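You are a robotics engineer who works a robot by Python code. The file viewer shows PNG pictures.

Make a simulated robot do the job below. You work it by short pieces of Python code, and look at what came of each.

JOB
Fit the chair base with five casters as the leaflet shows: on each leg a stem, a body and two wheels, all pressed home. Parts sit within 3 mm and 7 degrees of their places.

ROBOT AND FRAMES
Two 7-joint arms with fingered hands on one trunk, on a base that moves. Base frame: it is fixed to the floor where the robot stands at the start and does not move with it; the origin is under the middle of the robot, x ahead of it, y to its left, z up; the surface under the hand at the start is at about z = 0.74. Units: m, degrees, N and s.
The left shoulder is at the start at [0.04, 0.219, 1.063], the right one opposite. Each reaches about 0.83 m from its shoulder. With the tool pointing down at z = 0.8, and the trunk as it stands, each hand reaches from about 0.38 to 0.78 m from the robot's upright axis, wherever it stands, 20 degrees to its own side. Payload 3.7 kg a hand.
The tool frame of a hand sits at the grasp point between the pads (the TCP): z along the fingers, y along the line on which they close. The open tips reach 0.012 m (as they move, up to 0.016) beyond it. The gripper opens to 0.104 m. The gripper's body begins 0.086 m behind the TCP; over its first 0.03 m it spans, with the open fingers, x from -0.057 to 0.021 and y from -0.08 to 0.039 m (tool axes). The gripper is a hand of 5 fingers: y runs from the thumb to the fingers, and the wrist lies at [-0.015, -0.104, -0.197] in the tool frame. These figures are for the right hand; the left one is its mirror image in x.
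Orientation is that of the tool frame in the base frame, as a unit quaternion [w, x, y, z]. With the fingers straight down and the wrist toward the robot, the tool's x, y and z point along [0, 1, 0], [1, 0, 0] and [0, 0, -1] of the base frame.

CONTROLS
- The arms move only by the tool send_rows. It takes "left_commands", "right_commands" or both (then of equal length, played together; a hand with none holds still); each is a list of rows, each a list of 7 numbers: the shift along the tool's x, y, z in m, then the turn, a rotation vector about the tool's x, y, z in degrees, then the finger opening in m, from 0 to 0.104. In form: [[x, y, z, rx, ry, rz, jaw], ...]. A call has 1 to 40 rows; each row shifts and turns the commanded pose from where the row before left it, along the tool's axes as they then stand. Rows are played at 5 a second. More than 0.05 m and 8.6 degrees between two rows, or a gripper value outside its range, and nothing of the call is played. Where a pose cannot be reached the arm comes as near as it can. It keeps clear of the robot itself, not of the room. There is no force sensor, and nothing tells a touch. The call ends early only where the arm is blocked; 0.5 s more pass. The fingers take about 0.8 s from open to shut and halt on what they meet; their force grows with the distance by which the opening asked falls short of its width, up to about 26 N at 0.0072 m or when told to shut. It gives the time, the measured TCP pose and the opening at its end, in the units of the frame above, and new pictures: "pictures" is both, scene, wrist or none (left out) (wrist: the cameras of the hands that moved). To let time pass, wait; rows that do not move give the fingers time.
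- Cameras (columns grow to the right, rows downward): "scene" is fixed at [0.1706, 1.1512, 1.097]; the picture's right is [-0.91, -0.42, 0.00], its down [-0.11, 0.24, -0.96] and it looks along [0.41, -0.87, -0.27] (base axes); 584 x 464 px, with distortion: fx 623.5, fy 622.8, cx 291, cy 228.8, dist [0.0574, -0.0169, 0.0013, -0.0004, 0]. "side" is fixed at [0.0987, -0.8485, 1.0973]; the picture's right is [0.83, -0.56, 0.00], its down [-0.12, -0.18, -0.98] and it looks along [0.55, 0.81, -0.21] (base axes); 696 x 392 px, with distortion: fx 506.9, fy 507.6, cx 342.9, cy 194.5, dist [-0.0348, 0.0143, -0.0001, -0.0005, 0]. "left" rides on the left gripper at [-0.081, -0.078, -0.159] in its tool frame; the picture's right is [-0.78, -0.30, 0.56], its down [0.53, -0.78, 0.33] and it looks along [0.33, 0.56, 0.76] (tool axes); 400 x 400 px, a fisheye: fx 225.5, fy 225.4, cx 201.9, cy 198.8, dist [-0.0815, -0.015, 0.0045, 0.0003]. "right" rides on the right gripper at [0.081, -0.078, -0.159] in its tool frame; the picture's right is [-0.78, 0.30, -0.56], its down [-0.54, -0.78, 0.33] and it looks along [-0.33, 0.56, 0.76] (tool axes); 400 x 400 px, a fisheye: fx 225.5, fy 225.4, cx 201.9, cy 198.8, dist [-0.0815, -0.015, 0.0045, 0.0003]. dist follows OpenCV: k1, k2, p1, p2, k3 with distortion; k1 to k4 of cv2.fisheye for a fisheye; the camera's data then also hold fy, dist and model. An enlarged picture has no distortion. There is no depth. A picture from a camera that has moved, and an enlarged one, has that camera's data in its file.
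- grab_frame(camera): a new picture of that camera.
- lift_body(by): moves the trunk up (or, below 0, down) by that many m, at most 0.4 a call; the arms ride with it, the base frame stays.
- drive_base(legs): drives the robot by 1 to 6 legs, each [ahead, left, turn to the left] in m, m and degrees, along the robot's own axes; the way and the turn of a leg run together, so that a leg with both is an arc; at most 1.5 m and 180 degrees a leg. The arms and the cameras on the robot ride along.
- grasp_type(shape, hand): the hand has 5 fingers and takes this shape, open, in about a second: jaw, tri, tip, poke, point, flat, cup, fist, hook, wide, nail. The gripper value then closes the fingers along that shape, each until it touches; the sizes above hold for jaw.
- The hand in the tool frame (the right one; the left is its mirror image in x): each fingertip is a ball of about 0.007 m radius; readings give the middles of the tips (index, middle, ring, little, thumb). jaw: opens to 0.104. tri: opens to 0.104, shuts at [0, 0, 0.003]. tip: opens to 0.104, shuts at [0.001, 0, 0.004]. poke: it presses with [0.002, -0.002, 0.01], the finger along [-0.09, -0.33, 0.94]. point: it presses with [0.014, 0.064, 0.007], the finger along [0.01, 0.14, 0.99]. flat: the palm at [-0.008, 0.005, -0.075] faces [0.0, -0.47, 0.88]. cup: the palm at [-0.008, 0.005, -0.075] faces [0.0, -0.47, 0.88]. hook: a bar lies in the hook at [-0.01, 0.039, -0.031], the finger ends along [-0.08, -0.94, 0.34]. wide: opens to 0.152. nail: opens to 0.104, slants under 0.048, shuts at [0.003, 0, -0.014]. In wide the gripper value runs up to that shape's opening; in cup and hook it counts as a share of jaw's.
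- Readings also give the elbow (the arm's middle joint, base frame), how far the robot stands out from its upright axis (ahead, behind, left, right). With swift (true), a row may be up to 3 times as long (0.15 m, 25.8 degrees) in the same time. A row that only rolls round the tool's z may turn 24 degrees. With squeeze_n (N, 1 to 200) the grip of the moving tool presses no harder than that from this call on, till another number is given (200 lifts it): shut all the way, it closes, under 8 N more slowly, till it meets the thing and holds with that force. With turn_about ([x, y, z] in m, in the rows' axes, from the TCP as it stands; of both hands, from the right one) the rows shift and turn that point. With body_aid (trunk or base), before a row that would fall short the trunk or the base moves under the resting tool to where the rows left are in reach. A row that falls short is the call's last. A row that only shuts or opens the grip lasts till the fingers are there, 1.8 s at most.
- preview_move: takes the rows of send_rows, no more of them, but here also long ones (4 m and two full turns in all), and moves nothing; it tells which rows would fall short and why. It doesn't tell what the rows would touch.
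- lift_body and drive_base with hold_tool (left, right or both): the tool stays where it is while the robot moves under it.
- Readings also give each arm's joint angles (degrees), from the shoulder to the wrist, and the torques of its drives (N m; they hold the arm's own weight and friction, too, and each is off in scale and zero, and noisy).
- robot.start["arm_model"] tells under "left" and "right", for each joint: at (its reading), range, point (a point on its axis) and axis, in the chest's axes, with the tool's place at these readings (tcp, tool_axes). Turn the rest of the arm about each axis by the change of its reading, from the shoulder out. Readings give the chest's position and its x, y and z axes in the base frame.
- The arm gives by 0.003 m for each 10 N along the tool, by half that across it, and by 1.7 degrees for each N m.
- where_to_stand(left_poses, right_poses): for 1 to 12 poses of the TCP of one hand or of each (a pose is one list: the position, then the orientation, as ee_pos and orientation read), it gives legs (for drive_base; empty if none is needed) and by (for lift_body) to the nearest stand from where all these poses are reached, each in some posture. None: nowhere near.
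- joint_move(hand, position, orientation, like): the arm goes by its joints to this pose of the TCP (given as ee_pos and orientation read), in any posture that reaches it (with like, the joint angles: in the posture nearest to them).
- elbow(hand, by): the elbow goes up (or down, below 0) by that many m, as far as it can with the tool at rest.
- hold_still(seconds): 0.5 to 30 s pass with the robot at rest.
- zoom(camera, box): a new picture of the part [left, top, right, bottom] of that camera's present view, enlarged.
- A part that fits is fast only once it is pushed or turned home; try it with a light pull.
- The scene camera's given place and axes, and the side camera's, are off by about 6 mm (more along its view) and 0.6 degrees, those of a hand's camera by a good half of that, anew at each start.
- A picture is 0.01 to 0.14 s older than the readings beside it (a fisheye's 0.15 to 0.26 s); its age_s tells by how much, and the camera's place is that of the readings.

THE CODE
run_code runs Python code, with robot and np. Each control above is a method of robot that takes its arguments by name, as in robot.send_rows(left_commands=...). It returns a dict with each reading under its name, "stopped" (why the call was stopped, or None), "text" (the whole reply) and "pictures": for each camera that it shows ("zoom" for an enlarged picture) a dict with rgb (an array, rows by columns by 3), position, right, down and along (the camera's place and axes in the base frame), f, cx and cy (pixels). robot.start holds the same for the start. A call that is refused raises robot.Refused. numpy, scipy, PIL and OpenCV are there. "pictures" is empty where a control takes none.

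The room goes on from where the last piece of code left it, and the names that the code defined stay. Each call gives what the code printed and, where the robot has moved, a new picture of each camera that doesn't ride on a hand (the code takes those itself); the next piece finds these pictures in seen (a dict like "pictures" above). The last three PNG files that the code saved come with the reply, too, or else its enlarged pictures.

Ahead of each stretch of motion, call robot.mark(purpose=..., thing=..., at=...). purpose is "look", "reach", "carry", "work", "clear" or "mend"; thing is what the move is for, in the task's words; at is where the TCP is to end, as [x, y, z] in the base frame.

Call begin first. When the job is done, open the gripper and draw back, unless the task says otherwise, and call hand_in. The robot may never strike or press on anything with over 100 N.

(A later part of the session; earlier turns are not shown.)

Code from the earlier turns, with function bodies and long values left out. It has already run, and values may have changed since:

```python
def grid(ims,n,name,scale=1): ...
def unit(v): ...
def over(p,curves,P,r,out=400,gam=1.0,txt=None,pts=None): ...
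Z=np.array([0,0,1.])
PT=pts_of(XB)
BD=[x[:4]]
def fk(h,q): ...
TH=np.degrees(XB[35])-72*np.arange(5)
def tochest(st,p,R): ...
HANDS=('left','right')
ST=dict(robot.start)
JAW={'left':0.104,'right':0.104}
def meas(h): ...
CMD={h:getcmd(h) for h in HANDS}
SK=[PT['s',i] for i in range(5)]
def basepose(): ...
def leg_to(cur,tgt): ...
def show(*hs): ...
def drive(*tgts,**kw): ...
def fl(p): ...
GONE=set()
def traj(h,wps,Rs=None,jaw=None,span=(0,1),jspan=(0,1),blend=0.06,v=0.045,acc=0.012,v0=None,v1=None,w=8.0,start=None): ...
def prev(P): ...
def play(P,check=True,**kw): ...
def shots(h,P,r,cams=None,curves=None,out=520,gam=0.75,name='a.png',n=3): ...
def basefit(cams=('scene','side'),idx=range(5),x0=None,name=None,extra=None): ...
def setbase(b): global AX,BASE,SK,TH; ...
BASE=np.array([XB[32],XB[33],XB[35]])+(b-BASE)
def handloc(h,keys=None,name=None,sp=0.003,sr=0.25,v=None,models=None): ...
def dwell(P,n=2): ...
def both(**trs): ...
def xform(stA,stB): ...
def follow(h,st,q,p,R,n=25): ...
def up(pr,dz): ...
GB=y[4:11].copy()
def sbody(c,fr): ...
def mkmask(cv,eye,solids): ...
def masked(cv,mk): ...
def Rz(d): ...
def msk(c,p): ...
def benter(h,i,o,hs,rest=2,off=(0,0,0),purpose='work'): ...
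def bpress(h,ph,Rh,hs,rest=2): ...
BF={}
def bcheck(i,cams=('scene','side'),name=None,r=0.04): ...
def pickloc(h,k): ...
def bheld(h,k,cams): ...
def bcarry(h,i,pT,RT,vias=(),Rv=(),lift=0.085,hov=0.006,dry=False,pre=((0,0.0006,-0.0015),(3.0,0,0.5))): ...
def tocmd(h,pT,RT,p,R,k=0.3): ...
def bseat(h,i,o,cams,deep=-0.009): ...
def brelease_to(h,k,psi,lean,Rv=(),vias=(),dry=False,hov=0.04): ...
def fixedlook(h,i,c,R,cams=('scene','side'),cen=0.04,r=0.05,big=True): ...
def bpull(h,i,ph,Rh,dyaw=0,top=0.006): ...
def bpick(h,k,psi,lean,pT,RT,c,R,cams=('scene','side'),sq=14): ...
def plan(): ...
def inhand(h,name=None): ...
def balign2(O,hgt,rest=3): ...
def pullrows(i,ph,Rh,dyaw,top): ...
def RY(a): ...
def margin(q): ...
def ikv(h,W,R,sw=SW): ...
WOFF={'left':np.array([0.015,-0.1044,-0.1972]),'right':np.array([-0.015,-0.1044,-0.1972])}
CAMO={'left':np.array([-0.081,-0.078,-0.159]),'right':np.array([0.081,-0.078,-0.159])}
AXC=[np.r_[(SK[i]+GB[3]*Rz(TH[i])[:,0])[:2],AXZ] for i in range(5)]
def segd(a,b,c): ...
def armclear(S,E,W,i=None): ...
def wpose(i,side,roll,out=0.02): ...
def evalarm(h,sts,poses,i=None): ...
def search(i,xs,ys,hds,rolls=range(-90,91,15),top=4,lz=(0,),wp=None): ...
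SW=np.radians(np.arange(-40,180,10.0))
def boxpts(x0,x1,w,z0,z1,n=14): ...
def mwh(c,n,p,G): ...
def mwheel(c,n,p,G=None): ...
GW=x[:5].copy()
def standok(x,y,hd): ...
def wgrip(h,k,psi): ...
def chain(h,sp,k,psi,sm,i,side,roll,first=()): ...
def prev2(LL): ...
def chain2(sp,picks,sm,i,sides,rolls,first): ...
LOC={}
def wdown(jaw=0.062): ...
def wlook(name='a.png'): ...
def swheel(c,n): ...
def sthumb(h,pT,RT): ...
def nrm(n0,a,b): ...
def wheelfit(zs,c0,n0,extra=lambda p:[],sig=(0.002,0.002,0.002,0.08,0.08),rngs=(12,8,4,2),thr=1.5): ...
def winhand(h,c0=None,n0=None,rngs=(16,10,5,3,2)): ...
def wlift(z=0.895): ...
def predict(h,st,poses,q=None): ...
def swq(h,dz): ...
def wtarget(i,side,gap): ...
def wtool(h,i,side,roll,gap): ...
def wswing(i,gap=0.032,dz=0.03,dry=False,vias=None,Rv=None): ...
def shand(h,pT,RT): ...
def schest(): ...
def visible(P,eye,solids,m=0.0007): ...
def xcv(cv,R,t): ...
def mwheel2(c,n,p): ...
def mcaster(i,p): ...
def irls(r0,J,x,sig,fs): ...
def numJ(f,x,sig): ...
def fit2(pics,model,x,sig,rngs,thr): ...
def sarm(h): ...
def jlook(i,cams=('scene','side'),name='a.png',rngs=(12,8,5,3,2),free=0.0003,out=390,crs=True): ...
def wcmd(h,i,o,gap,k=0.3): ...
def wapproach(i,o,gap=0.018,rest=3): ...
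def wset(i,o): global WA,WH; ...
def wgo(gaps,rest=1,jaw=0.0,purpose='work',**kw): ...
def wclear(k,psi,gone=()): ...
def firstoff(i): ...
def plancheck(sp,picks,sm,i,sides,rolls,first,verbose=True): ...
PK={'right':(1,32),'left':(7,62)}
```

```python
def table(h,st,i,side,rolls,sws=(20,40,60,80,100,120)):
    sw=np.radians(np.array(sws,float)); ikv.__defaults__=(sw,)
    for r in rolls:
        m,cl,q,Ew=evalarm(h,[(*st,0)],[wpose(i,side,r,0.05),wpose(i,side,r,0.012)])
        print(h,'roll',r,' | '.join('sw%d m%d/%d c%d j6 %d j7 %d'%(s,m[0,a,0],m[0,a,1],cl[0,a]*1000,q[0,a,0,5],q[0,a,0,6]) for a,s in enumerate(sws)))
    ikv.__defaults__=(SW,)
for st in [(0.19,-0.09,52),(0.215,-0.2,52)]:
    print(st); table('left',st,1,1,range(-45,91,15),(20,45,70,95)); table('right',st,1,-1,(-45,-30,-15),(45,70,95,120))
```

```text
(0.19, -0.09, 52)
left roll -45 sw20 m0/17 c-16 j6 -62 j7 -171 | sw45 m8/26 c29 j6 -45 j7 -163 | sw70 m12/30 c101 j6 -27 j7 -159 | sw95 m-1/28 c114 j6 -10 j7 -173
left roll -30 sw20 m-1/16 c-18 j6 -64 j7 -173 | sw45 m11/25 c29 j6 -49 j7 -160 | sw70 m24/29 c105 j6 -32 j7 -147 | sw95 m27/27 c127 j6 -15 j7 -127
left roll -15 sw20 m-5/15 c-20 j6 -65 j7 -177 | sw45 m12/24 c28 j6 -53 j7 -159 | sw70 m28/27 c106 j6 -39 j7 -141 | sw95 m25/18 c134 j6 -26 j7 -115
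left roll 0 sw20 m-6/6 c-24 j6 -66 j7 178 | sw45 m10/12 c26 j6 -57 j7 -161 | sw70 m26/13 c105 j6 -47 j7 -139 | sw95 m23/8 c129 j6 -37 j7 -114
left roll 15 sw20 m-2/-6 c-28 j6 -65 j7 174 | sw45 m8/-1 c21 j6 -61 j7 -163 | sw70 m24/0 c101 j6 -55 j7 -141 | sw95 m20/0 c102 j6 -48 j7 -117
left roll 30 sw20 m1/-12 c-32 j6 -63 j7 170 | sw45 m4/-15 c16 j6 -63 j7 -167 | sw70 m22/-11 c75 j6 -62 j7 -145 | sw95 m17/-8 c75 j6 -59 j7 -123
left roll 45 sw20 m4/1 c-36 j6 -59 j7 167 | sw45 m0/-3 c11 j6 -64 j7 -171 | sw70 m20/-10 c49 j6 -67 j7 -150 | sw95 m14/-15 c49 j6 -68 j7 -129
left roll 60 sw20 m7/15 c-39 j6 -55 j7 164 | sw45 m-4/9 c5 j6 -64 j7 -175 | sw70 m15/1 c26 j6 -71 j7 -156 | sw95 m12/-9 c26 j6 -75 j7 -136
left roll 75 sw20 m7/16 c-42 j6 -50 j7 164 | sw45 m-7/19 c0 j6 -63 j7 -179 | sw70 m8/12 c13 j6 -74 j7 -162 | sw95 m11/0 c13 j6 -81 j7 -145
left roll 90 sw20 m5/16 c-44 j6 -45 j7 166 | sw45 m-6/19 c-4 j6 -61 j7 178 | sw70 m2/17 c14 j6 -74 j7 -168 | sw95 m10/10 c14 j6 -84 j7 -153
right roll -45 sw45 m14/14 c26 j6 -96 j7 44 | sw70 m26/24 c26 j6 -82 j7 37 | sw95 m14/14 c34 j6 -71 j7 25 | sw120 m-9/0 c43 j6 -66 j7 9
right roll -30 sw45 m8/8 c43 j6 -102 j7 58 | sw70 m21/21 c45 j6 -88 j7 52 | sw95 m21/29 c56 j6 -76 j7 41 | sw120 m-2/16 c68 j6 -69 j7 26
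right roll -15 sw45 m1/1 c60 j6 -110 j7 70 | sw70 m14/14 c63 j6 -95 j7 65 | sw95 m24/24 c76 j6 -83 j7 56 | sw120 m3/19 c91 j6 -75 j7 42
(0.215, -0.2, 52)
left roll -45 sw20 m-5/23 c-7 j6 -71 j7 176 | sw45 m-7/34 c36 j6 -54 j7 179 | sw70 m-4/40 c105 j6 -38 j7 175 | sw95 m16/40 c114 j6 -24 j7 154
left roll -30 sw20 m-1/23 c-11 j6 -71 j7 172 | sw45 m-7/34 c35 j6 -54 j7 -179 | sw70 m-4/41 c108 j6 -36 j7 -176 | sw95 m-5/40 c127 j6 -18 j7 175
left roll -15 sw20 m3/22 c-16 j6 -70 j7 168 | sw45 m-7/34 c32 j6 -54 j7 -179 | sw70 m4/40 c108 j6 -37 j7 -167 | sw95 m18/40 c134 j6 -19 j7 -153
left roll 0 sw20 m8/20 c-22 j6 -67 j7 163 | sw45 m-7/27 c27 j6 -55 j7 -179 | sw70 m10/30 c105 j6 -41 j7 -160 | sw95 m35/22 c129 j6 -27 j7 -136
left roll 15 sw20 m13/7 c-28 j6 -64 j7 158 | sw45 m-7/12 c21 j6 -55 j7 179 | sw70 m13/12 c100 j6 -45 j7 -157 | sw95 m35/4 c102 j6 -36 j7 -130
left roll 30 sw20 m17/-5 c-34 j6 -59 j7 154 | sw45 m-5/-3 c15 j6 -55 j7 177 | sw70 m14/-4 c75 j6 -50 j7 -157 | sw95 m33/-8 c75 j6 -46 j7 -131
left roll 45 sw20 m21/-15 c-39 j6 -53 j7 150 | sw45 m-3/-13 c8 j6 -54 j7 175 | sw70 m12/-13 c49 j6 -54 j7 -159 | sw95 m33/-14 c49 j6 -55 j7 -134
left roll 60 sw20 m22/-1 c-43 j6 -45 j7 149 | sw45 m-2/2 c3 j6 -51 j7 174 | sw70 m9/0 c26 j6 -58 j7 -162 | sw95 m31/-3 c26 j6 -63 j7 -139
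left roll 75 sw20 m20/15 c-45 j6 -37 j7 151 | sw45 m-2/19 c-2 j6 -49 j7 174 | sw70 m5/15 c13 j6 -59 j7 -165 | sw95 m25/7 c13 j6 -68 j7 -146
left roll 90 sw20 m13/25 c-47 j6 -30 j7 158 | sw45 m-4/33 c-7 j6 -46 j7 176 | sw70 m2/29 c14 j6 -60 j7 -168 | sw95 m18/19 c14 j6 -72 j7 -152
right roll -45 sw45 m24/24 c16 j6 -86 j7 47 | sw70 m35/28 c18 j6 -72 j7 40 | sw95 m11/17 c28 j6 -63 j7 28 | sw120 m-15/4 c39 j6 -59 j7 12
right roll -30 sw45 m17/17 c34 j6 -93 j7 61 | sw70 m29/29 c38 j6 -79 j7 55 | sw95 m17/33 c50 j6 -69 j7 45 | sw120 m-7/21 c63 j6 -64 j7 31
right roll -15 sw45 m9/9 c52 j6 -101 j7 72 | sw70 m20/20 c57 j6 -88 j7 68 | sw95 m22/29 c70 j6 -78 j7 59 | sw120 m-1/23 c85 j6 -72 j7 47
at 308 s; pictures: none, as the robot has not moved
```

```python
def armclear(S,E,W,i=None):
    cl=np.full(E.shape[:-1],1.0)
    for a,b,r in [(S,E,0.055),(E,W,0.045)]:
        for t in np.linspace(0,1,7):
            X=a+(b-a)*t; rr=0.07 if (t==1 and b is E) else r
            cl=np.minimum(cl,np.hypot(np.maximum(X[...,2]-0.742,0),np.maximum((0.305-0.117*X[...,1]-X[...,0])*0.993,0))-rr)
    for j in range(5): cl=np.minimum(cl,np.minimum(segd(S,E,AXC[j])-0.06,segd(E,W,AXC[j])-0.045)-0.035)
    return cl
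for sm in [(0.215,-0.2,52),(0.21,-0.24,52)]:
  for rl_ in (25,45):
    plancheck((0.175,-0.05,50),PK,sm,1,{'left':1,'right':-1},{'left':rl_,'right':-33},firstoff(2))
```

```text
B (0.175, -0.05, 50) (0.215, -0.2, 52) {'left': 25, 'right': -33} preview: ok
     left [  85.   18. -104.   54.   62.  -53.   63.] err 0.000 elb [0.17 0.41 1.03] clear 0.171 margin 41
     left [ 32.  12. -56. 109.  18. -59. 169.] err 0.000 elb [0.13 0.14 0.8 ] clear 0.070 margin 3
     left [ 34.   7. -57. 102.  17. -58. 169.] err 0.000 elb [0.16 0.13 0.81] clear 0.061 margin 3
     right [ 112.    9. -138.  111. -121.   61.  -48.] err 0.000 elb [0.59 0.05 1.17] clear 0.170 margin 9
     right [  80.   49. -108.   59.  -18.   71. -148.] err 0.000 elb [ 0.73 -0.27  1.02] clear 0.055 margin 24
     right [  80.   51. -108.   68.  -19.   64. -145.] err 0.000 elb [ 0.73 -0.28  1.02] clear 0.065 margin 27
B (0.175, -0.05, 50) (0.215, -0.2, 52) {'left': 45, 'right': -33} preview: ok
     left [  85.   18. -104.   54.   62.  -53.   63.] err 0.000 elb [0.17 0.41 1.03] clear 0.171 margin 41
     left [ 33.  15. -65. 109.  -2. -55. 171.] err 0.000 elb [0.13 0.14 0.81] clear 0.046 margin 1
     left [ 35.   9. -66. 103.  -3. -54. 171.] err 0.000 elb [0.16 0.13 0.81] clear 0.045 margin 1
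     right [ 112.    9. -138.  111. -121.   61.  -48.] err 0.000 elb [0.59 0.05 1.17] clear 0.170 margin 9
     right [  80.   49. -108.   59.  -18.   71. -148.] err 0.000 elb [ 0.73 -0.27  1.02] clear 0.055 margin 24
     right [  80.   51. -108.   68.  -19.   64. -145.] err 0.000 elb [ 0.73 -0.28  1.02] clear 0.065 margin 27
B (0.175, -0.05, 50) (0.21, -0.24, 52) {'left': 25, 'right': -33} preview: ok
     left [  85.   18. -104.   54.   62.  -53.   63.] err 0.000 elb [0.17 0.41 1.03] clear 0.171 margin 41
     left [ 37.  16. -57. 104.  25. -54. 168.] err 0.000 elb [0.12 0.13 0.83] clear 0.074 margin 4
     left [ 39.  11. -58.  98.  24. -53. 168.] err 0.000 elb [0.16 0.12 0.83] clear 0.068 margin 4
     right [ 112.    9. -138.  111. -121.   61.  -48.] err 0.000 elb [0.59 0.05 1.17] clear 0.170 margin 9
     right [  77.   41. -103.   48.  -20.   75. -147.] err 0.000 elb [ 0.71 -0.27  1.01] clear 0.054 margin 25
     right [  78.   44. -104.   58.  -20.   68. -144.] err 0.000 elb [ 0.72 -0.28  1.01] clear 0.064 margin 28
B (0.175, -0.05, 50) (0.21, -0.24, 52) {'left': 45, 'right': -33} preview: ok
     left [  85.   18. -104.   54.   62.  -53.   63.] err 0.000 elb [0.17 0.41 1.03] clear 0.171 margin 41
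     left [ 37.  18. -65. 105.   3. -50. 171.] err 0.000 elb [0.12 0.13 0.83] clear 0.045 margin 1
     left [ 39.  12. -65.  99.   3. -49. 171.] err 0.000 elb [0.15 0.12 0.83] clear 0.043 margin 1
     right [ 112.    9. -138.  111. -121.   61.  -48.] err 0.000 elb [0.59 0.05 1.17] clear 0.170 margin 9
     right [  77.   41. -103.   48.  -20.   75. -147.] err 0.000 elb [ 0.71 -0.27  1.01] clear 0.054 margin 25
     right [  78.   44. -104.   58.  -20.   68. -144.] err 0.000 elb [ 0.72 -0.28  1.01] clear 0.064 margin 28
at 308 s; pictures: scene, side
```

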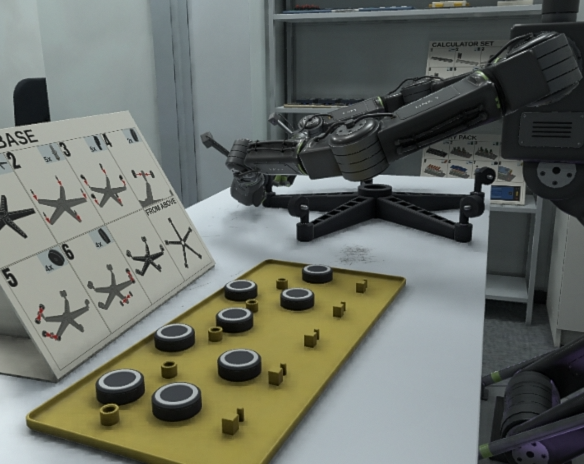

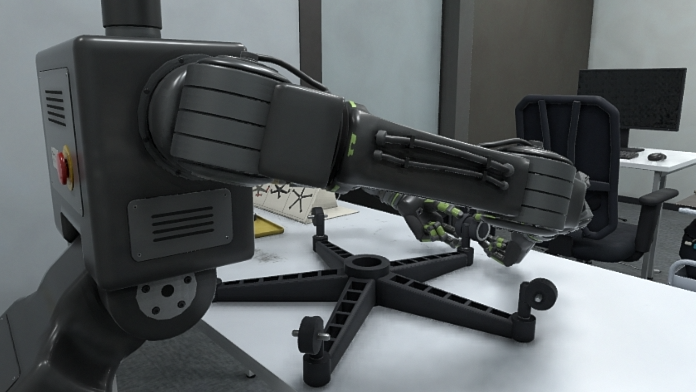

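```python
LF0=np.array([0.73,0.262,0.742]); LFu=unit([-0.05,0.41,0]); LFv=unit(np.array([0.993,0.121,0])*0.15+Z*0.258); LFn=np.cross(LFu,LFv)
def obsd(X):
    """distance of points to: leaflet, casters, legs, table"""
    d=X-LF0; u=np.clip(d@LFu,0,0.45); v=np.clip(d@LFv,0,0.31); dl=np.linalg.norm(d-u[:,None]*LFu-v[:,None]*LFv,axis=1)
    dc=np.full(len(X),1.0); dg=dc.copy()
    for j in range(5):
        e=(X-BF[j][0])@BF[j][1]; dc=np.minimum(dc,np.hypot(np.maximum(np.hypot(e[:,0],e[:,2])-(0.025 if j in DONE else 0.021),0),np.maximum(abs(e[:,1])-(0.027 if j in DONE else 0.023),0)))
        dg=np.minimum(dg,segd(SK[j]-Z*0.017,np.r_[BASE[:2],0.775],X)-0.02)
    dg=np.minimum(dg,np.hypot(np.maximum(np.linalg.norm(X[:,:2]-BASE[:2],axis=1)-0.042,0),np.maximum(X[:,2]-0.803,0)))
    dt=np.hypot(np.maximum(X[:,2]-0.742,0),np.maximum((0.305-0.117*X[:,1]-X[:,0])*0.993,0))
    return np.c_[dl,dc,dg,dt]
def cappts(S):
    X=np.vstack([a+(b-a)*np.linspace(0,1,6)[:,None] for _,a,b,r in S]); return X,np.repeat([r for *_,r in S],6)
def handcaps(h,p,R,wheel=False):
    S=shand(h,p,R)+[('cap',p+R@CAMO[h],p+R@(WOFF[h]*0.8),0.016),('cap',p+R@WOFF[h],p+R@[0,-0.055,-0.135],0.042)]
    if wheel: S+=[('cap',p+R@[0.016*np.cos(a),0.016*np.sin(a),0.002],p+R@[-0.016*np.cos(a),-0.016*np.sin(a),0.002],0.011) for a in (0,0.8,1.57,2.36)]
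    return S
def clear(S): X,r=cappts(S); return (obsd(X)-r[:,None]).min(0)
def pathclear(P,wheel=False,skip=0):
    for h in P: print(h,'leaflet/caster/leg/table mm',(1000*np.min([clear(handcaps(h,p,R,wheel)) for p,R,_ in P[h][skip:]],0)).round(0))
def driveclear(st,wheel=False):
    cur=basepose(); a,l,t=leg_to(cur,np.array(st,float)); out={}
    for h in HANDS:
        X,r=cappts(handcaps(h,*meas(h),wheel)+[(k,a_,b_,r_+0.018) for k,a_,b_,r_ in sarm(h)[:2]]); X=(X-np.r_[cur[:2],0])@Rz(cur[2]); pos=cur.copy(); m=np.ones(4); N=30
        for k in range(N):
            pos[:2]+=Rz(pos[2]+t/N/2)[:2,:2]@[a/N,l/N]; pos[2]+=t/N; m=np.minimum(m,(obsd(X@Rz(pos[2]).T+np.r_[pos[:2],0])-r[:,None]).min(0))
        print(h,'drive: leaflet/caster/leg/table mm',(1000*m).round(0),'end',pos.round(3)); out[h]=m
    return min(v.min() for v in out.values())
DONE={2}
def travel(h,sp,z=0.885,rmax=0.57):
    p,R=wgrip(h,*PK[h]); d=p[:2]-np.array(sp[:2]); L=np.linalg.norm(d); return np.r_[np.array(sp[:2])+d*min(1,rmax/L),z],R
def wleave(sp,dry=False,vias=None,Rv=None,**kw):
    fp=xform(basepose(),sp); A={};T={}
    for h in HANDS:
        p0,R0=WH[h][0]+WA[h]*0.002,WH[h][1]; A[h]=[(p0,R0,0.05),(p0,R0,0.058)]; p,R=fp(*travel(h,sp,**kw))
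        T[h]=(0,traj(h,[p0+WA[h]*0.032,p0+WA[h]*0.042+Z*0.085]+((vias or {}).get(h,[]))+[p],((Rv or {}).get(h,[]))+[R],0.062,span=(0.22,1),jspan=(0.3,0.6),blend=0.025,start=(p0,R0,0.058)))
    B=both(**T)
    if dry: P={h:A[h]+B[h] for h in HANDS}; print(len(P['left']),prev(P)); pathclear(P,skip=5); return P
    robot.mark(purpose='clear',thing='wheel',at=fl(p0+WA[h]*0.03)); play(A)
    robot.mark(purpose='reach',thing='wheel',at=fl(wgrip('right',*PK['right'])[0])); play(B); show()
SP=(0.175,-0.05,50); P=wleave(SP,dry=True); print(np.array([p for p,_,_ in P['left']])[::2].round(3))
```

```text
18 ['every row is in reach']
left leaflet/caster/leg/table mm [175.  28.  73.  61.]
right leaflet/caster/leg/table mm [474.  35.  88.  81.]
[[ 0.864 -0.152  0.813]
 [ 0.863 -0.141  0.813]
 [ 0.861 -0.116  0.847]
 [ 0.86  -0.113  0.876]
 [ 0.851 -0.105  0.893]
 [ 0.834 -0.094  0.894]
 [ 0.817 -0.083  0.892]
 [ 0.798 -0.07   0.889]
 [ 0.774 -0.055  0.886]]
at 308 s; pictures: scene, side
```

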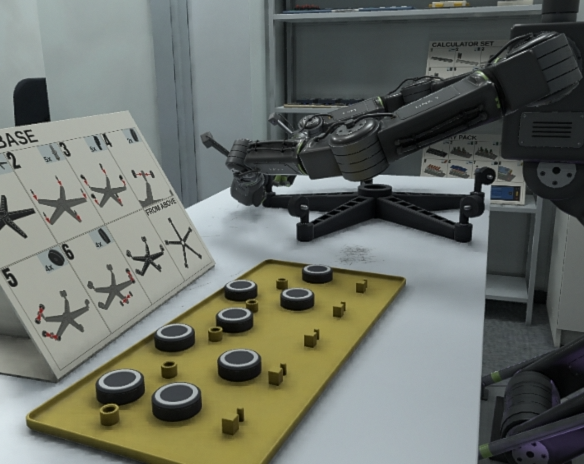

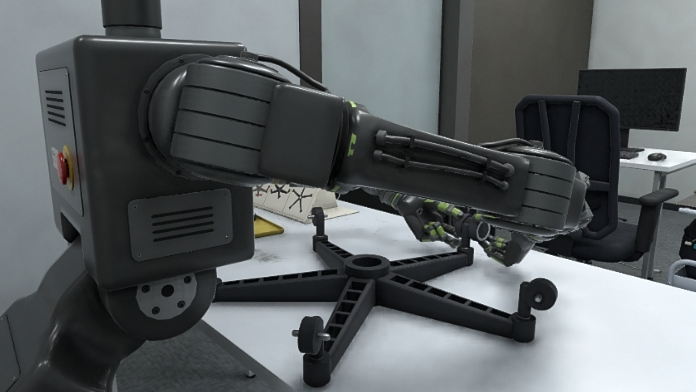

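```python
print(np.array([p for p,_,_ in P['left']])[:6].round(4))
wleave(SP)
WF={}
def wcheck(i,cams=('scene','side'),r=0.05,out=500):
    c,R=BF[i]; zs=shots(None,c-Z*0.008,r,cams=cams,name=None)[0]
    def wp(x,s): k=0 if s>0 else 5; a=R[:,1]*s; return c+x[10:13]+a*(GB[1]+0.0004+GW[4]+x[k])+R[:,0]*x[k+1]+R[:,2]*x[k+2],unit(a+R[:,0]*x[k+3]+R[:,2]*x[k+4])
    full=lambda x,p: xcv(mcaster(i,p),np.eye(3),x[10:13])+mwheel(*wp(x,1),p)+mwheel(*wp(x,-1),p); x=np.zeros(13)
    sol=sbody(c,R.T)+[('cyl',SK[i],Z,0.0168,-0.035,0),('cap',SK[i]-Z*0.016-Rz(TH[i])[:,0]*0.02,np.r_[BASE[:2],0.775],0.019)]+swheel(*wp(x,1))+swheel(*wp(x,-1))+schest()
    for h in HANDS: sol+=sarm(h)+shand(h,*meas(h))
    for j in range(5):
        if j!=i: sol+=[('cyl',BF[j][0],BF[j][1][:,1],0.026,-0.028,0.028)]
    for p in zs: p['mk']=mkmask(full(x,p),p['position'],sol)
    use=[p for p in zs if sum(k.sum() for k in p['mk'])>=15]; m=lambda x,p: masked(full(x,p),p['mk'])
    if not use: print('ABCDE'[i],'hidden'); return []
    x,info=fit2(use,m,x,np.r_[[0.002,0.0005,0.0005,0.02,0.02]*2,0.001,0.001,0.0002],(10,6,4,2,2),1.0); WF[i]=x
    print('leg','ABCDE'[i],'gaps %.2f %.2f'%(1000*(x[0]+0.0004),1000*(x[5]+0.0004)),'sd',(info['sd'][[0,5]]*1000).round(2),'off',(x[[1,2,6,7]]*1000).round(2),'tilt',np.degrees(x[[3,4,8,9]]).round(1),'shift',(x[10:]*1000).round(2),info['n'],info['tot'],round(info['med'],2),[p['cam'] for p in use])
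    return [over(p,m(x,p),c-Z*0.008,r,out,0.6,txt='ABCDE'[i]) for p in use]
b=basefit(); grid(wcheck(2),2,'a.png')
m=driveclear(SP)
if m>0.015:
    drive(SP); show()
```

```text
[[ 0.8636 -0.1521  0.8125]
 [ 0.8636 -0.1521  0.8125]
 [ 0.8627 -0.1406  0.8126]
 [ 0.8613 -0.1216  0.8233]
 [ 0.8609 -0.116   0.8474]
 [ 0.8607 -0.1142  0.8629]]
NOTE ["left joints allow a turn about the tool's z of: [80.0, -20.0]", "right joints allow a turn about the tool's z of: [20.0, -50.0]"]
NOTE ["left joints allow a turn about the tool's z of: [150.0, -120.0]", "right joints allow a turn about the tool's z of: [280.0, -60.0]"]
left p [ 0.7645 -0.0494  0.8846] p-cmd mm [-0.7  0.1 -0.4] rot [-0.   -0.   -0.11] gap 0.0609 q [103.4, 32.5, -104.0, 99.8, 62.6, -75.6, 84.8] elb [0.5035, 0.1795, 1.1237]
right p [ 0.6937 -0.2563  0.8856] p-cmd mm [ 0.1 -0.5  0.6] rot [ 0.05 -0.25  0.08] gap 0.062 q [126.7, 17.0, -127.4, 113.9, -104.1, 66.6, -64.8] elb [0.5271, -0.4887, 1.238]
t 314.1 base [ 0.2173 -0.2103  3.5488] [0.2138, -0.2069, 3.2] chest z 1.0622 out [0.626, 0.398, 0.443, 0.366]
base moved mm/deg [0.21 0.03] 0.077 n 566 760 0.4
leg C gaps 0.59 0.60 sd [0.14 0.09] off [ 0.08 -0.08  0.07  0.14] tilt [-0.2  0.2 -0.2  0.4] shift [0.31 0.48 0.05] 850 867 0.22 ['scene', 'side']
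left drive: leaflet/caster/leg/table mm [ 86.  40. 103. 132.] end [ 0.175 -0.05  49.999]
right drive: leaflet/caster/leg/table mm [155.  39.  80. 133.] end [ 0.175 -0.05  49.999]
left p [0.4264 0.4631 0.8843] p-cmd mm [-0.1  0.7 -0.8] rot [-0.07 -0.01  0.02] gap 0.0609 q [103.4, 32.5, -104.0, 99.8, 62.6, -75.6, 84.8] elb [0.0766, 0.4277, 1.125]
right p [0.5295 0.2707 0.8853] p-cmd mm [-1.6  1.   0. ] rot [-0.08 -0.02  0.05] gap 0.062 q [126.6, 17.0, -127.4, 113.9, -104.1, 66.6, -64.8] elb [0.5893, -0.0111, 1.2367]
t 317.1 base [ 0.1726 -0.0497 50.8078] [0.1701, -0.0462, 50.9] chest z 1.0626 out [0.626, 0.398, 0.444, 0.366]
at 317 s; pictures: scene, side, a.png
```

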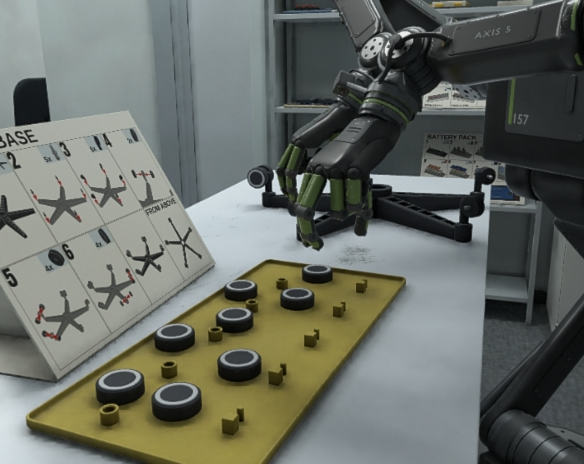

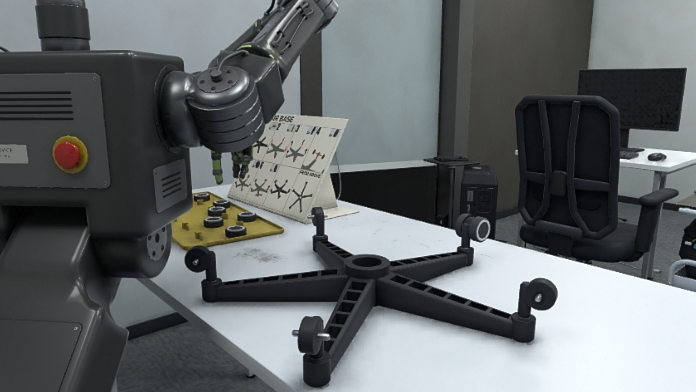

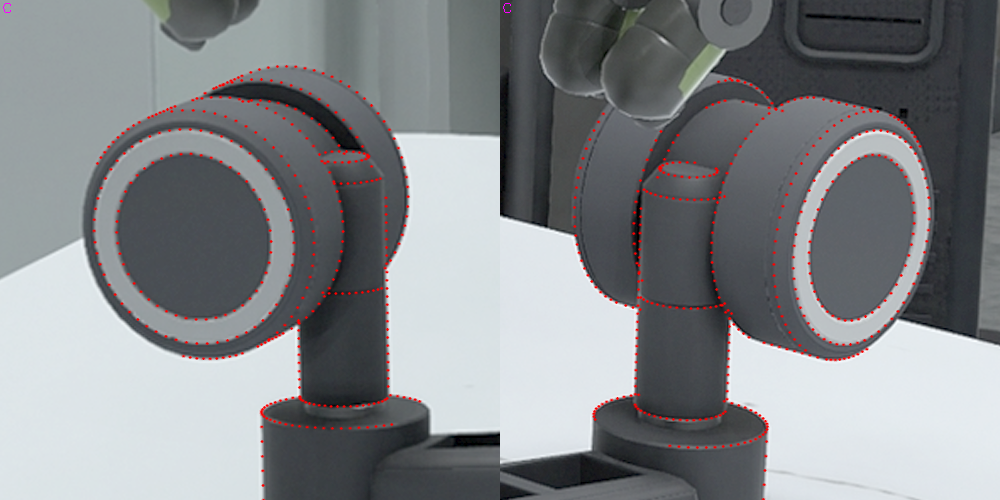

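```python
def rebase(b):
    d=b[2]-BASE[2]; Q=Rz(np.degrees(d)); o0=np.r_[BASE[:2],0]; o1=np.r_[b[:2],0]
    for i in BF: BF[i]=(o1+Q@(BF[i][0]-o0),Q@BF[i][1])
    setbase(b); AXC[:]=[BF[i][0].copy() for i in range(5)]
rebase(b)
def wloc():
    for h in HANDS:
        vl,pT,RT=handloc(h); LOC[h]=(pT,RT); print(h,'off from plan',((pT-wgrip(h,*PK[h])[0])*1000).round(1))
def wpick(sq=14):
    wloc(); T={}
    for h in HANDS:
        pg,Rg=tocmd(h,*LOC[h],*wgrip(h,*PK[h])); T[h]=(0,traj(h,[pg+Z*0.075,pg+Z*0.022],Rg,0.062,span=(0,0.6),blend=0.04,acc=0.01))
    P=dwell(both(**T),3); pathclear(P); robot.mark(purpose='reach',thing='wheel',at=fl(pg)); play(P); show(); wloc(); P={}
    for h in HANDS:
        pg,Rg=tocmd(h,*LOC[h],*wgrip(h,*PK[h]),k=0.8); p0=CMD[h][0]; pg=pg-Z*0.0003
        P[h]=[(np.r_[(p0+(pg-p0)*a)[:2],p0[2]+(pg-p0)[2]*b_],Rg,0.062) for a,b_ in ((0.7,0.25),(1,0.6),(1,0.88),(1,1))]
    play(dwell(P,2)); show(); wlook()
def wclose(sq=14,fix=True):
    P={}
    for h in HANDS:
        e=wgrip(h,*PK[h])[0]-LOC[h][0]
        if fix and (e[2]<-0.0013 or e[2]>0.002 or np.linalg.norm(e[:2])>0.003): P[h]=[(CMD[h][0]+e,CMD[h][1],JAW[h])]; print('fix',h,e)
    if P: play(P)
    play({h:[(*CMD[h],0.0)]*2 for h in HANDS},check=False,squeeze_n=sq); show()
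    for h in HANDS: GONE.add(('w',PK[h][0]))
    grid([winhand(h,np.array([-0.0015,0,-0.006]),-Z) for h in HANDS],2,'b.png')
wpick()
```

```text
loc left [-0.5 -0.4  1.5] [ 0.14 -0.   -0.07] rms 0.02 7
left off from plan [ -71.2 -121.   125.9]
loc right [ 1.3 -1.5  0.1] [0.03 0.04 0.03] rms 0.02 7
right off from plan [ -4.4   8.  125.7]
left leaflet/caster/leg/table mm [153. 362. 417.  28.]
right leaflet/caster/leg/table mm [142. 136. 174.  29.]
NOTE ["left joints allow a turn about the tool's z of: [60.0, -40.0]", "right joints allow a turn about the tool's z of: [280.0, -60.0]"]
left p [0.4983 0.5817 0.7793] p-cmd mm [ 0.7 -2.2 -1.4] rot [-0.13  0.08  0.04] gap 0.0609 q [87.6, 17.2, -104.8, 54.3, 63.8, -54.0, 62.2] elb [0.1625, 0.4043, 1.0468]
right p [0.5348 0.2628 0.783 ] p-cmd mm [0.4 0.4 1.4] rot [ 0.12 -0.03  0.24] gap 0.062 q [109.3, 17.5, -128.8, 113.2, -121.9, 69.9, -55.3] elb [0.6188, 0.0221, 1.1548]
t 319.3 base [ 0.1727 -0.0496 50.8078] [0.1701, -0.0462, 50.9] chest z 1.0644 out [0.765, 0.397, 0.369, 0.37]
loc left [-0.2 -0.9 -0.2] [-0.03  0.04 -0.01] rms 0.01 4
left off from plan [-0.3 -0.3 20.1]
loc right [ 1.1 -0.1  2.8] [-0.06 -0.01  0.04] rms 0.02 5
right off from plan [-1.3  0.5 22.6]
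NOTE ["left joints allow a turn about the tool's z of: [50.0, -40.0]", "right joints allow a turn about the tool's z of: [270.0, -70.0]"]
left p [0.5002 0.5836 0.759 ] p-cmd mm [ 2.2 -0.1 -0.9] rot [-0.07  0.09  0.06] gap 0.0609 q [85.6, 16.2, -105.0, 52.1, 62.9, -52.3, 62.4] elb [0.1701, 0.4, 1.0345]
right p [0.5358 0.2625 0.7594] p-cmd mm [0.1 0.5 0.5] rot [ 0.2   0.08 -0.24] gap 0.062 q [103.9, 18.4, -126.9, 111.5, -125.7, 72.2, -55.4] elb [0.6198, 0.0215, 1.1221]
t 320.6 base [ 0.1728 -0.0499 50.8078] [0.1701, -0.0462, 50.9] chest z 1.0625 out [0.766, 0.397, 0.363, 0.374]
loc left [-0.5 -0.5 -1.1] [ 0.03 -0.01  0.01] rms 0.01 4
left off from plan [0.6 0.6 0.4] tool frame [-0.3 -1.4 -4.5] [[-0.0081, 0.0369, 0.0043], [0.0088, 0.0385, 0.0037], [0.0239, -0.0069, -0.055], [0.0356, -0.0073, -0.0614], [-0.0001, -0.0388, 0.003]]
loc right [ 0.1 -1.2  1.8] [-0.11  0.04 -0.02] rms 0.02 5
right off from plan [-0.6  1.5  0.4] tool frame [-2.9 -0.1 -4.9] [[0.0087, 0.0376, 0.0036], [-0.0081, 0.0383, 0.0038], [-0.0247, -0.0071, -0.0548], [-0.0361, -0.0082, -0.0624], [-0.0002, -0.0385, 0.0028]]
at 321 s; pictures: scene, side, a.png
```

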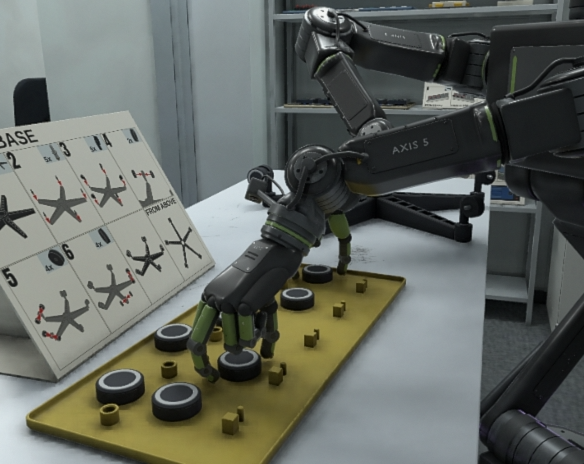

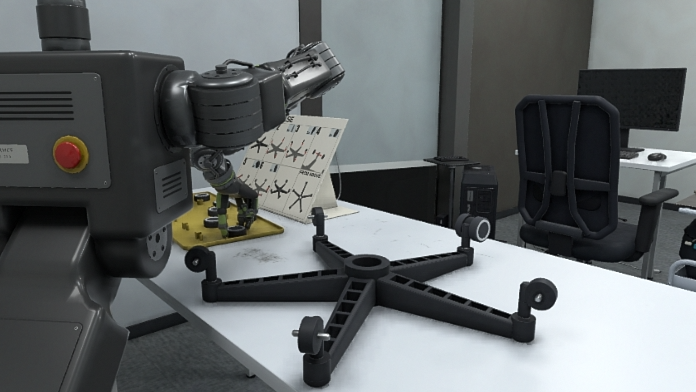

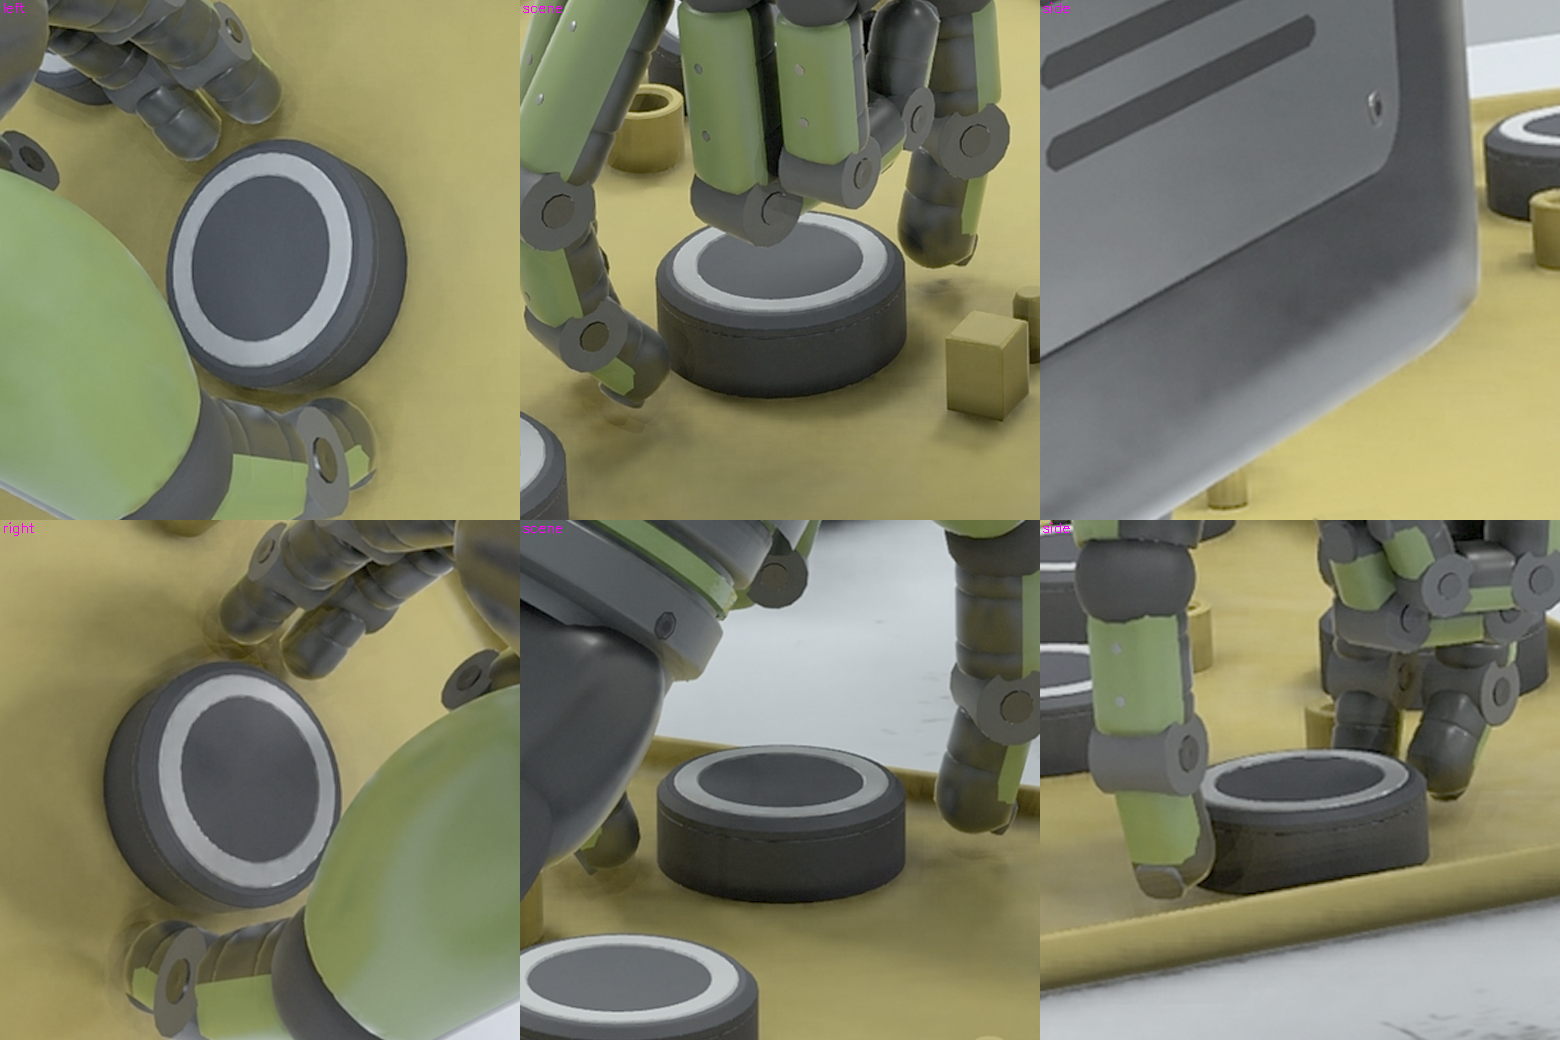

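```python
wclose()
SD={'left':1,'right':-1}; RL={'left':22,'right':-33}; SM=(0.21,-0.22,52)
robot.mark(purpose='carry',thing='wheel',at=fl(wtool('right',1,-1,-33,0.03)[0]))
wlift(0.895); grid([winhand(h) for h in HANDS],2,'b.png')
if driveclear(SM,True)>0.015: drive(SM); show()
P=wswing(1,gap=0.028,dz=0.012,dry=True); print(len(P['left']),prev(P)); pathclear(P,True)
for h in HANDS: predict(h,tuple(basepose()),[(p,R) for p,R,_ in P[h][3::6]])
```

```text
NOTE ["left joints allow a turn about the tool's z of: [50.0, -40.0]", "right joints allow a turn about the tool's z of: [270.0, -70.0]"]
left p [0.5004 0.5835 0.7589] p-cmd mm [ 2.4 -0.2 -1. ] rot [-0.07  0.09  0.06] gap 0.0419 q [85.6, 16.2, -105.0, 52.1, 62.9, -52.3, 62.4] elb [0.1701, 0.4, 1.0345]
right p [0.5358 0.2624 0.7594] p-cmd mm [0.1 0.4 0.5] rot [ 0.2   0.08 -0.24] gap 0.0423 q [103.9, 18.4, -126.9, 111.5, -125.7, 72.2, -55.4] elb [0.6198, 0.0215, 1.1221]
t 322.5 base [ 0.1728 -0.0498 50.8078] [0.1701, -0.0462, 50.9] chest z 1.0625 out [0.761, 0.397, 0.363, 0.374]
left wheel in hand [ 0.15 -0.88 -4.88] normal [ 0.011 -0.006 -1.   ] 156 156 0.18 sd [0.05 0.15 0.24 0.25 0.23] [[-0.0101, 0.027, 0.0041], [0.0083, 0.0271, 0.0038], [-0.0002, -0.0304, 0.0032]]
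right wheel in hand [-2.64 -0.34 -5.65] normal [-0.02  -0.001 -1.   ] 129 150 0.29 sd [0.22 0.06 0.34 0.26 0.3 ] [[0.0087, 0.0269, 0.0043], [-0.0084, 0.0276, 0.0035], [0.0002, -0.0299, 0.0027]]
NOTE ["left joints allow a turn about the tool's z of: [60.0, -40.0]", "right joints allow a turn about the tool's z of: [280.0, -70.0]"]
left p [0.4978 0.5849 0.8956] p-cmd mm [-0.2  1.2  0.6] rot [-0.07  0.09  0.06] gap 0.0419 q [98.0, 18.6, -101.0, 56.4, 70.9, -63.7, 55.8] elb [0.1544, 0.4115, 1.104]
right p [0.5352 0.2639 0.8955] p-cmd mm [-0.5  1.9  0.5] rot [ 0.2   0.08 -0.24] gap 0.0423 q [119.3, 23.5, -117.0, 114.9, -107.6, 77.5, -68.2] elb [0.6167, -0.0234, 1.2027]
t 324.5 base [ 0.172  -0.0497 50.8078] [0.1701, -0.0462, 50.9] chest z 1.0651 out [0.761, 0.396, 0.375, 0.399]
left wheel in hand [ 0.2  -1.07 -4.91] normal [ 0.011 -0.007 -1.   ] 154 154 0.21 sd [0.05 0.15 0.24 0.27 0.24] [[-0.0101, 0.027, 0.0041], [0.0083, 0.0271, 0.0038], [-0.0002, -0.0304, 0.0032]]
right wheel in hand [-2.89 -0.38 -5.5 ] normal [-0.015 -0.005 -1.   ] 125 148 0.25 sd [0.21 0.05 0.32 0.26 0.28] [[0.0087, 0.0269, 0.0043], [-0.0084, 0.0276, 0.0035], [0.0002, -0.0299, 0.0027]]
left drive: leaflet/caster/leg/table mm [207. 282. 341. 141.] end [ 0.21  -0.22  51.998]
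right drive: leaflet/caster/leg/table mm [202.  63. 122. 140.] end [ 0.21  -0.22  51.998]
left p [0.5269 0.421  0.8939] p-cmd mm [-0.   0.3 -1.3] rot [-0.06  0.01 -0.13] gap 0.0419 q [98.0, 18.6, -101.0, 56.4, 70.9, -63.7, 55.8] elb [0.1884, 0.2372, 1.1033]
right p [0.5693 0.0984 0.8961] p-cmd mm [-0.  -0.4 -0.2] rot [-0.07  0.18 -0.04] gap 0.0423 q [119.3, 23.4, -117.0, 114.6, -107.3, 77.6, -68.5] elb [0.6562, -0.1811, 1.2031]
t 326.6 base [ 0.2118 -0.2207 51.7652] [0.2094, -0.2228, 52.0] chest z 1.0646 out [0.761, 0.397, 0.375, 0.398]
22 ['every row is in reach']
left leaflet/caster/leg/table mm [190.  13.  37.  22.]
right leaflet/caster/leg/table mm [165.  12.  41.  19.]
left q [ 96.  23. -96.  70.  75. -67.  80.] err 0.0 elb [0.166 0.246 1.097] wrist [0.456 0.293 1.091] clear 0.273 margin 46.0
left q [ 87.  33. -89.  93.  76. -56. 128.] err 0.0 elb [0.116 0.26  1.05 ] wrist [0.409 0.236 1.047] clear 0.26 margin 44.0
left q [ 41.  20. -57. 112.  33. -60. 171.] err 0.0 elb [0.122 0.167 0.843] wrist [0.388 0.1   0.948] clear 0.112 margin 1.0
left q [ 39.  17. -58. 107.  30. -56. 170.] err 0.0 elb [0.129 0.154 0.834] wrist [0.402 0.093 0.921] clear 0.093 margin 2.0
right q [ 115.   39. -115.  109.  -98.   65.  -83.] err 0.0 elb [ 0.703 -0.254  1.165] wrist [0.598 0.013 1.101] clear 0.162 margin 32.0
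right q [  99.   52. -105.   87.  -62.   60. -117.] err 0.0 elb [ 0.726 -0.309  1.093] wrist [ 0.768 -0.021  1.058] clear 0.162 margin 42.0
right q [  77.   47.  -94.   54.  -28.   77. -141.] err 0.0 elb [ 0.72  -0.283  1.009] wrist [ 0.883 -0.053  0.928] clear 0.068 margin 31.0
right q [  74.   46.  -94.   54.  -27.   75. -142.] err 0.0 elb [ 0.718 -0.282  1.   ] wrist [ 0.874 -0.051  0.908] clear 0.056 margin 30.0
at 327 s; pictures: scene, side, b.png
```

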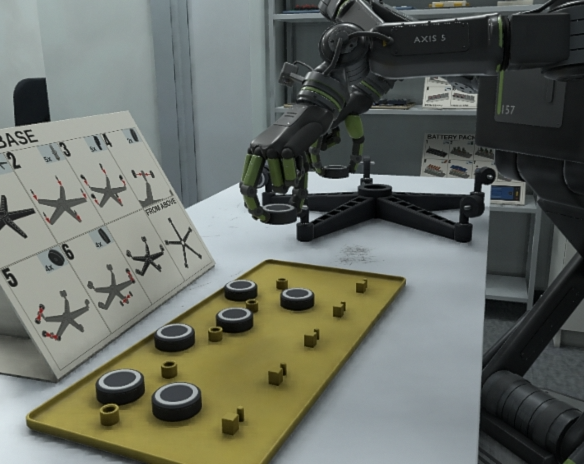

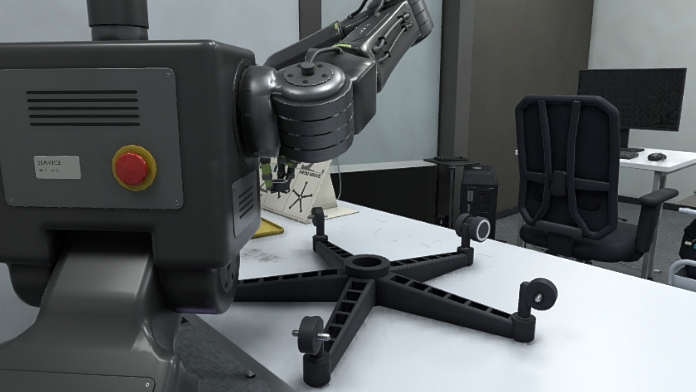

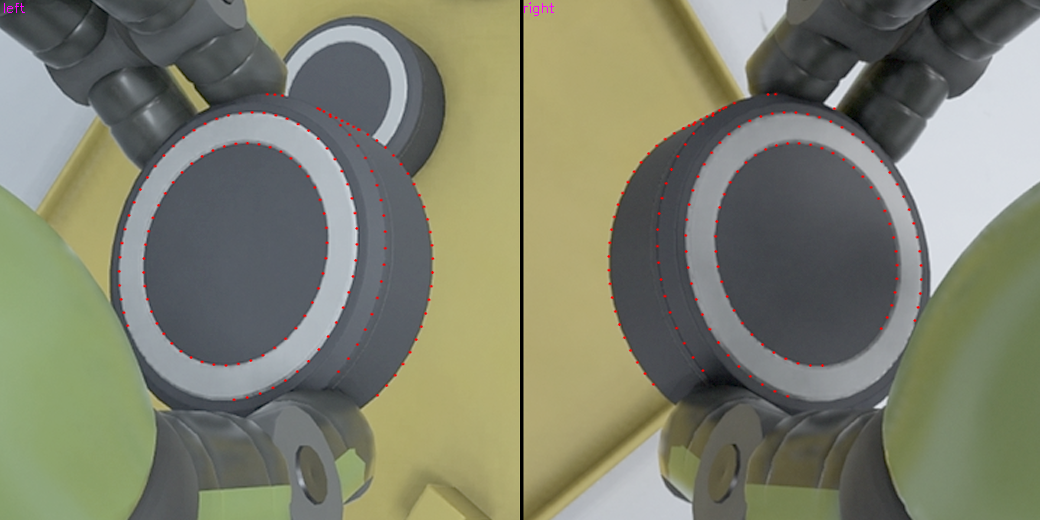

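```python
def rowclear(P,wheel=True):
    out={h:[int(1000*clear(handcaps(h,p,R,wheel))[:3].min()) for p,R,_ in P[h]] for h in P}; print(out); return out
rc=rowclear(P)
vias={'right':[np.array([0.66,0.085,0.905])]}
P=wswing(1,gap=0.028,dz=0.012,dry=True,vias=vias); print(len(P['left']),prev(P)); rc=rowclear(P)
if min(rc['right'][:-7])>20 and prev(P)==['every row is in reach']:
    wswing(1,gap=0.028,dz=0.012,vias=vias); [winhand(h) for h in HANDS]; o=jlook(1)
```

```text
{'left': [202, 202, 201, 200, 199, 197, 181, 166, 152, 139, 123, 107, 89, 72, 52, 29, 17, 12, 12, 12, 12, 12], 'right': [55, 45, 39, 34, 30, 27, 23, 20, 17, 14, 14, 16, 20, 25, 26, 21, 15, 11, 11, 11, 11, 11]}
22 ['every row is in reach']
{'left': [202, 202, 201, 200, 199, 197, 181, 166, 152, 139, 123, 107, 89, 72, 52, 29, 17, 12, 12, 12, 12, 12], 'right': [56, 50, 46, 44, 43, 42, 40, 37, 34, 31, 29, 28, 29, 30, 27, 21, 15, 11, 11, 11, 11, 11]}
NOTE ["left joints allow a turn about the tool's z of: [80.0, -70.0]", "right joints allow a turn about the tool's z of: [40.0, -30.0]"]
left p [0.6064 0.0897 0.8302] p-cmd mm [0.3 0.2 1.4] rot [-0.14  0.06 -0.08] gap 0.0415 q [36.7, 15.7, -55.0, 107.5, 29.7, -58.4, 166.7] elb [0.1273, 0.145, 0.8227]
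right p [0.7017 0.0685 0.8291] p-cmd mm [ 1.3  2.8 -0.9] rot [-0.2  -0.1   0.23] gap 0.042 q [74.3, 46.1, -92.7, 53.7, -28.3, 75.9, -141.4] elb [0.7162, -0.2802, 1.0002]
t 331.7 base [ 0.2131 -0.2211 51.7778] [0.2094, -0.2227, 52.0] chest z 1.0651 out [0.6, 0.397, 0.357, 0.499]
left wheel in hand [ 0.89 -1.05 -4.84] normal [-0.009 -0.005 -1.   ] 140 150 0.31 sd [0.28 0.16 0.2  0.29 0.32] [[-0.0101, 0.027, 0.0041], [0.0096, 0.0271, 0.003], [0.0016, -0.0297, 0.0027]]
right wheel in hand [-3.2  -0.47 -5.45] normal [-0.023  0.002 -1.   ] 143 147 0.19 sd [0.29 0.06 0.19 0.26 0.25] [[0.0087, 0.0269, 0.0043], [-0.0099, 0.0275, 0.0034], [0.0002, -0.0299, 0.0027]]
   coarse left left [-0.2 -0.2] 0.95 150
   coarse left right [2.2 0.3] 0.85 116
   coarse left c [ 0.  -3.6] 0.92 31
   coarse right right [ 0.  -0.2] 0.92 147
   coarse right left [ 4.  -0.8] 0.7 116
   coarse scene left [-0.3 -2.2] 0.95 167
   coarse scene right [ 0.6 -3.8] 0.79 116
   coarse scene c [0.  0.3] 0.88 125
   coarse side left [ 1.8 -1.1] 0.78 161
   coarse side right [ 0.4 -4. ] 0.83 133
   coarse side c [-0.4  0. ] 0.84 255
   res mm [ 0.2  0.   0.  -0.1 -0.2  0.2  0.   0.1 -0.1  0.   0.3  0.1 -0.1 -0.3 -0.  -0.3  0.2  0.  -0.1  0.2  0.2 -0. ]
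left gap 25.48 mouth off (trail,up) [-1.35 16.34] tilt [1.5 0.3] hand corr [ 1.1 -2.2  1.7] [-0.3  0.5 -0.4] sd [0.13 0.09 0.1 ] in hand [ 0.9 -1.1 -5.1] [-0.004 -0.002]
right gap 23.78 mouth off (trail,up) [ 3.07 16.45] tilt [-0.4 -0.6] hand corr [-0.4 -0.8  4.4] [ 0.2  0.3 -0.3] sd [0.15 0.08 0.11] in hand [-3.3 -0.4 -5.2] [-0.02  -0.001]
edges 1498 1580 0.32 caster shift [-0.05  0.12 -0.04]
at 332 s; pictures: scene, side, a.png
```

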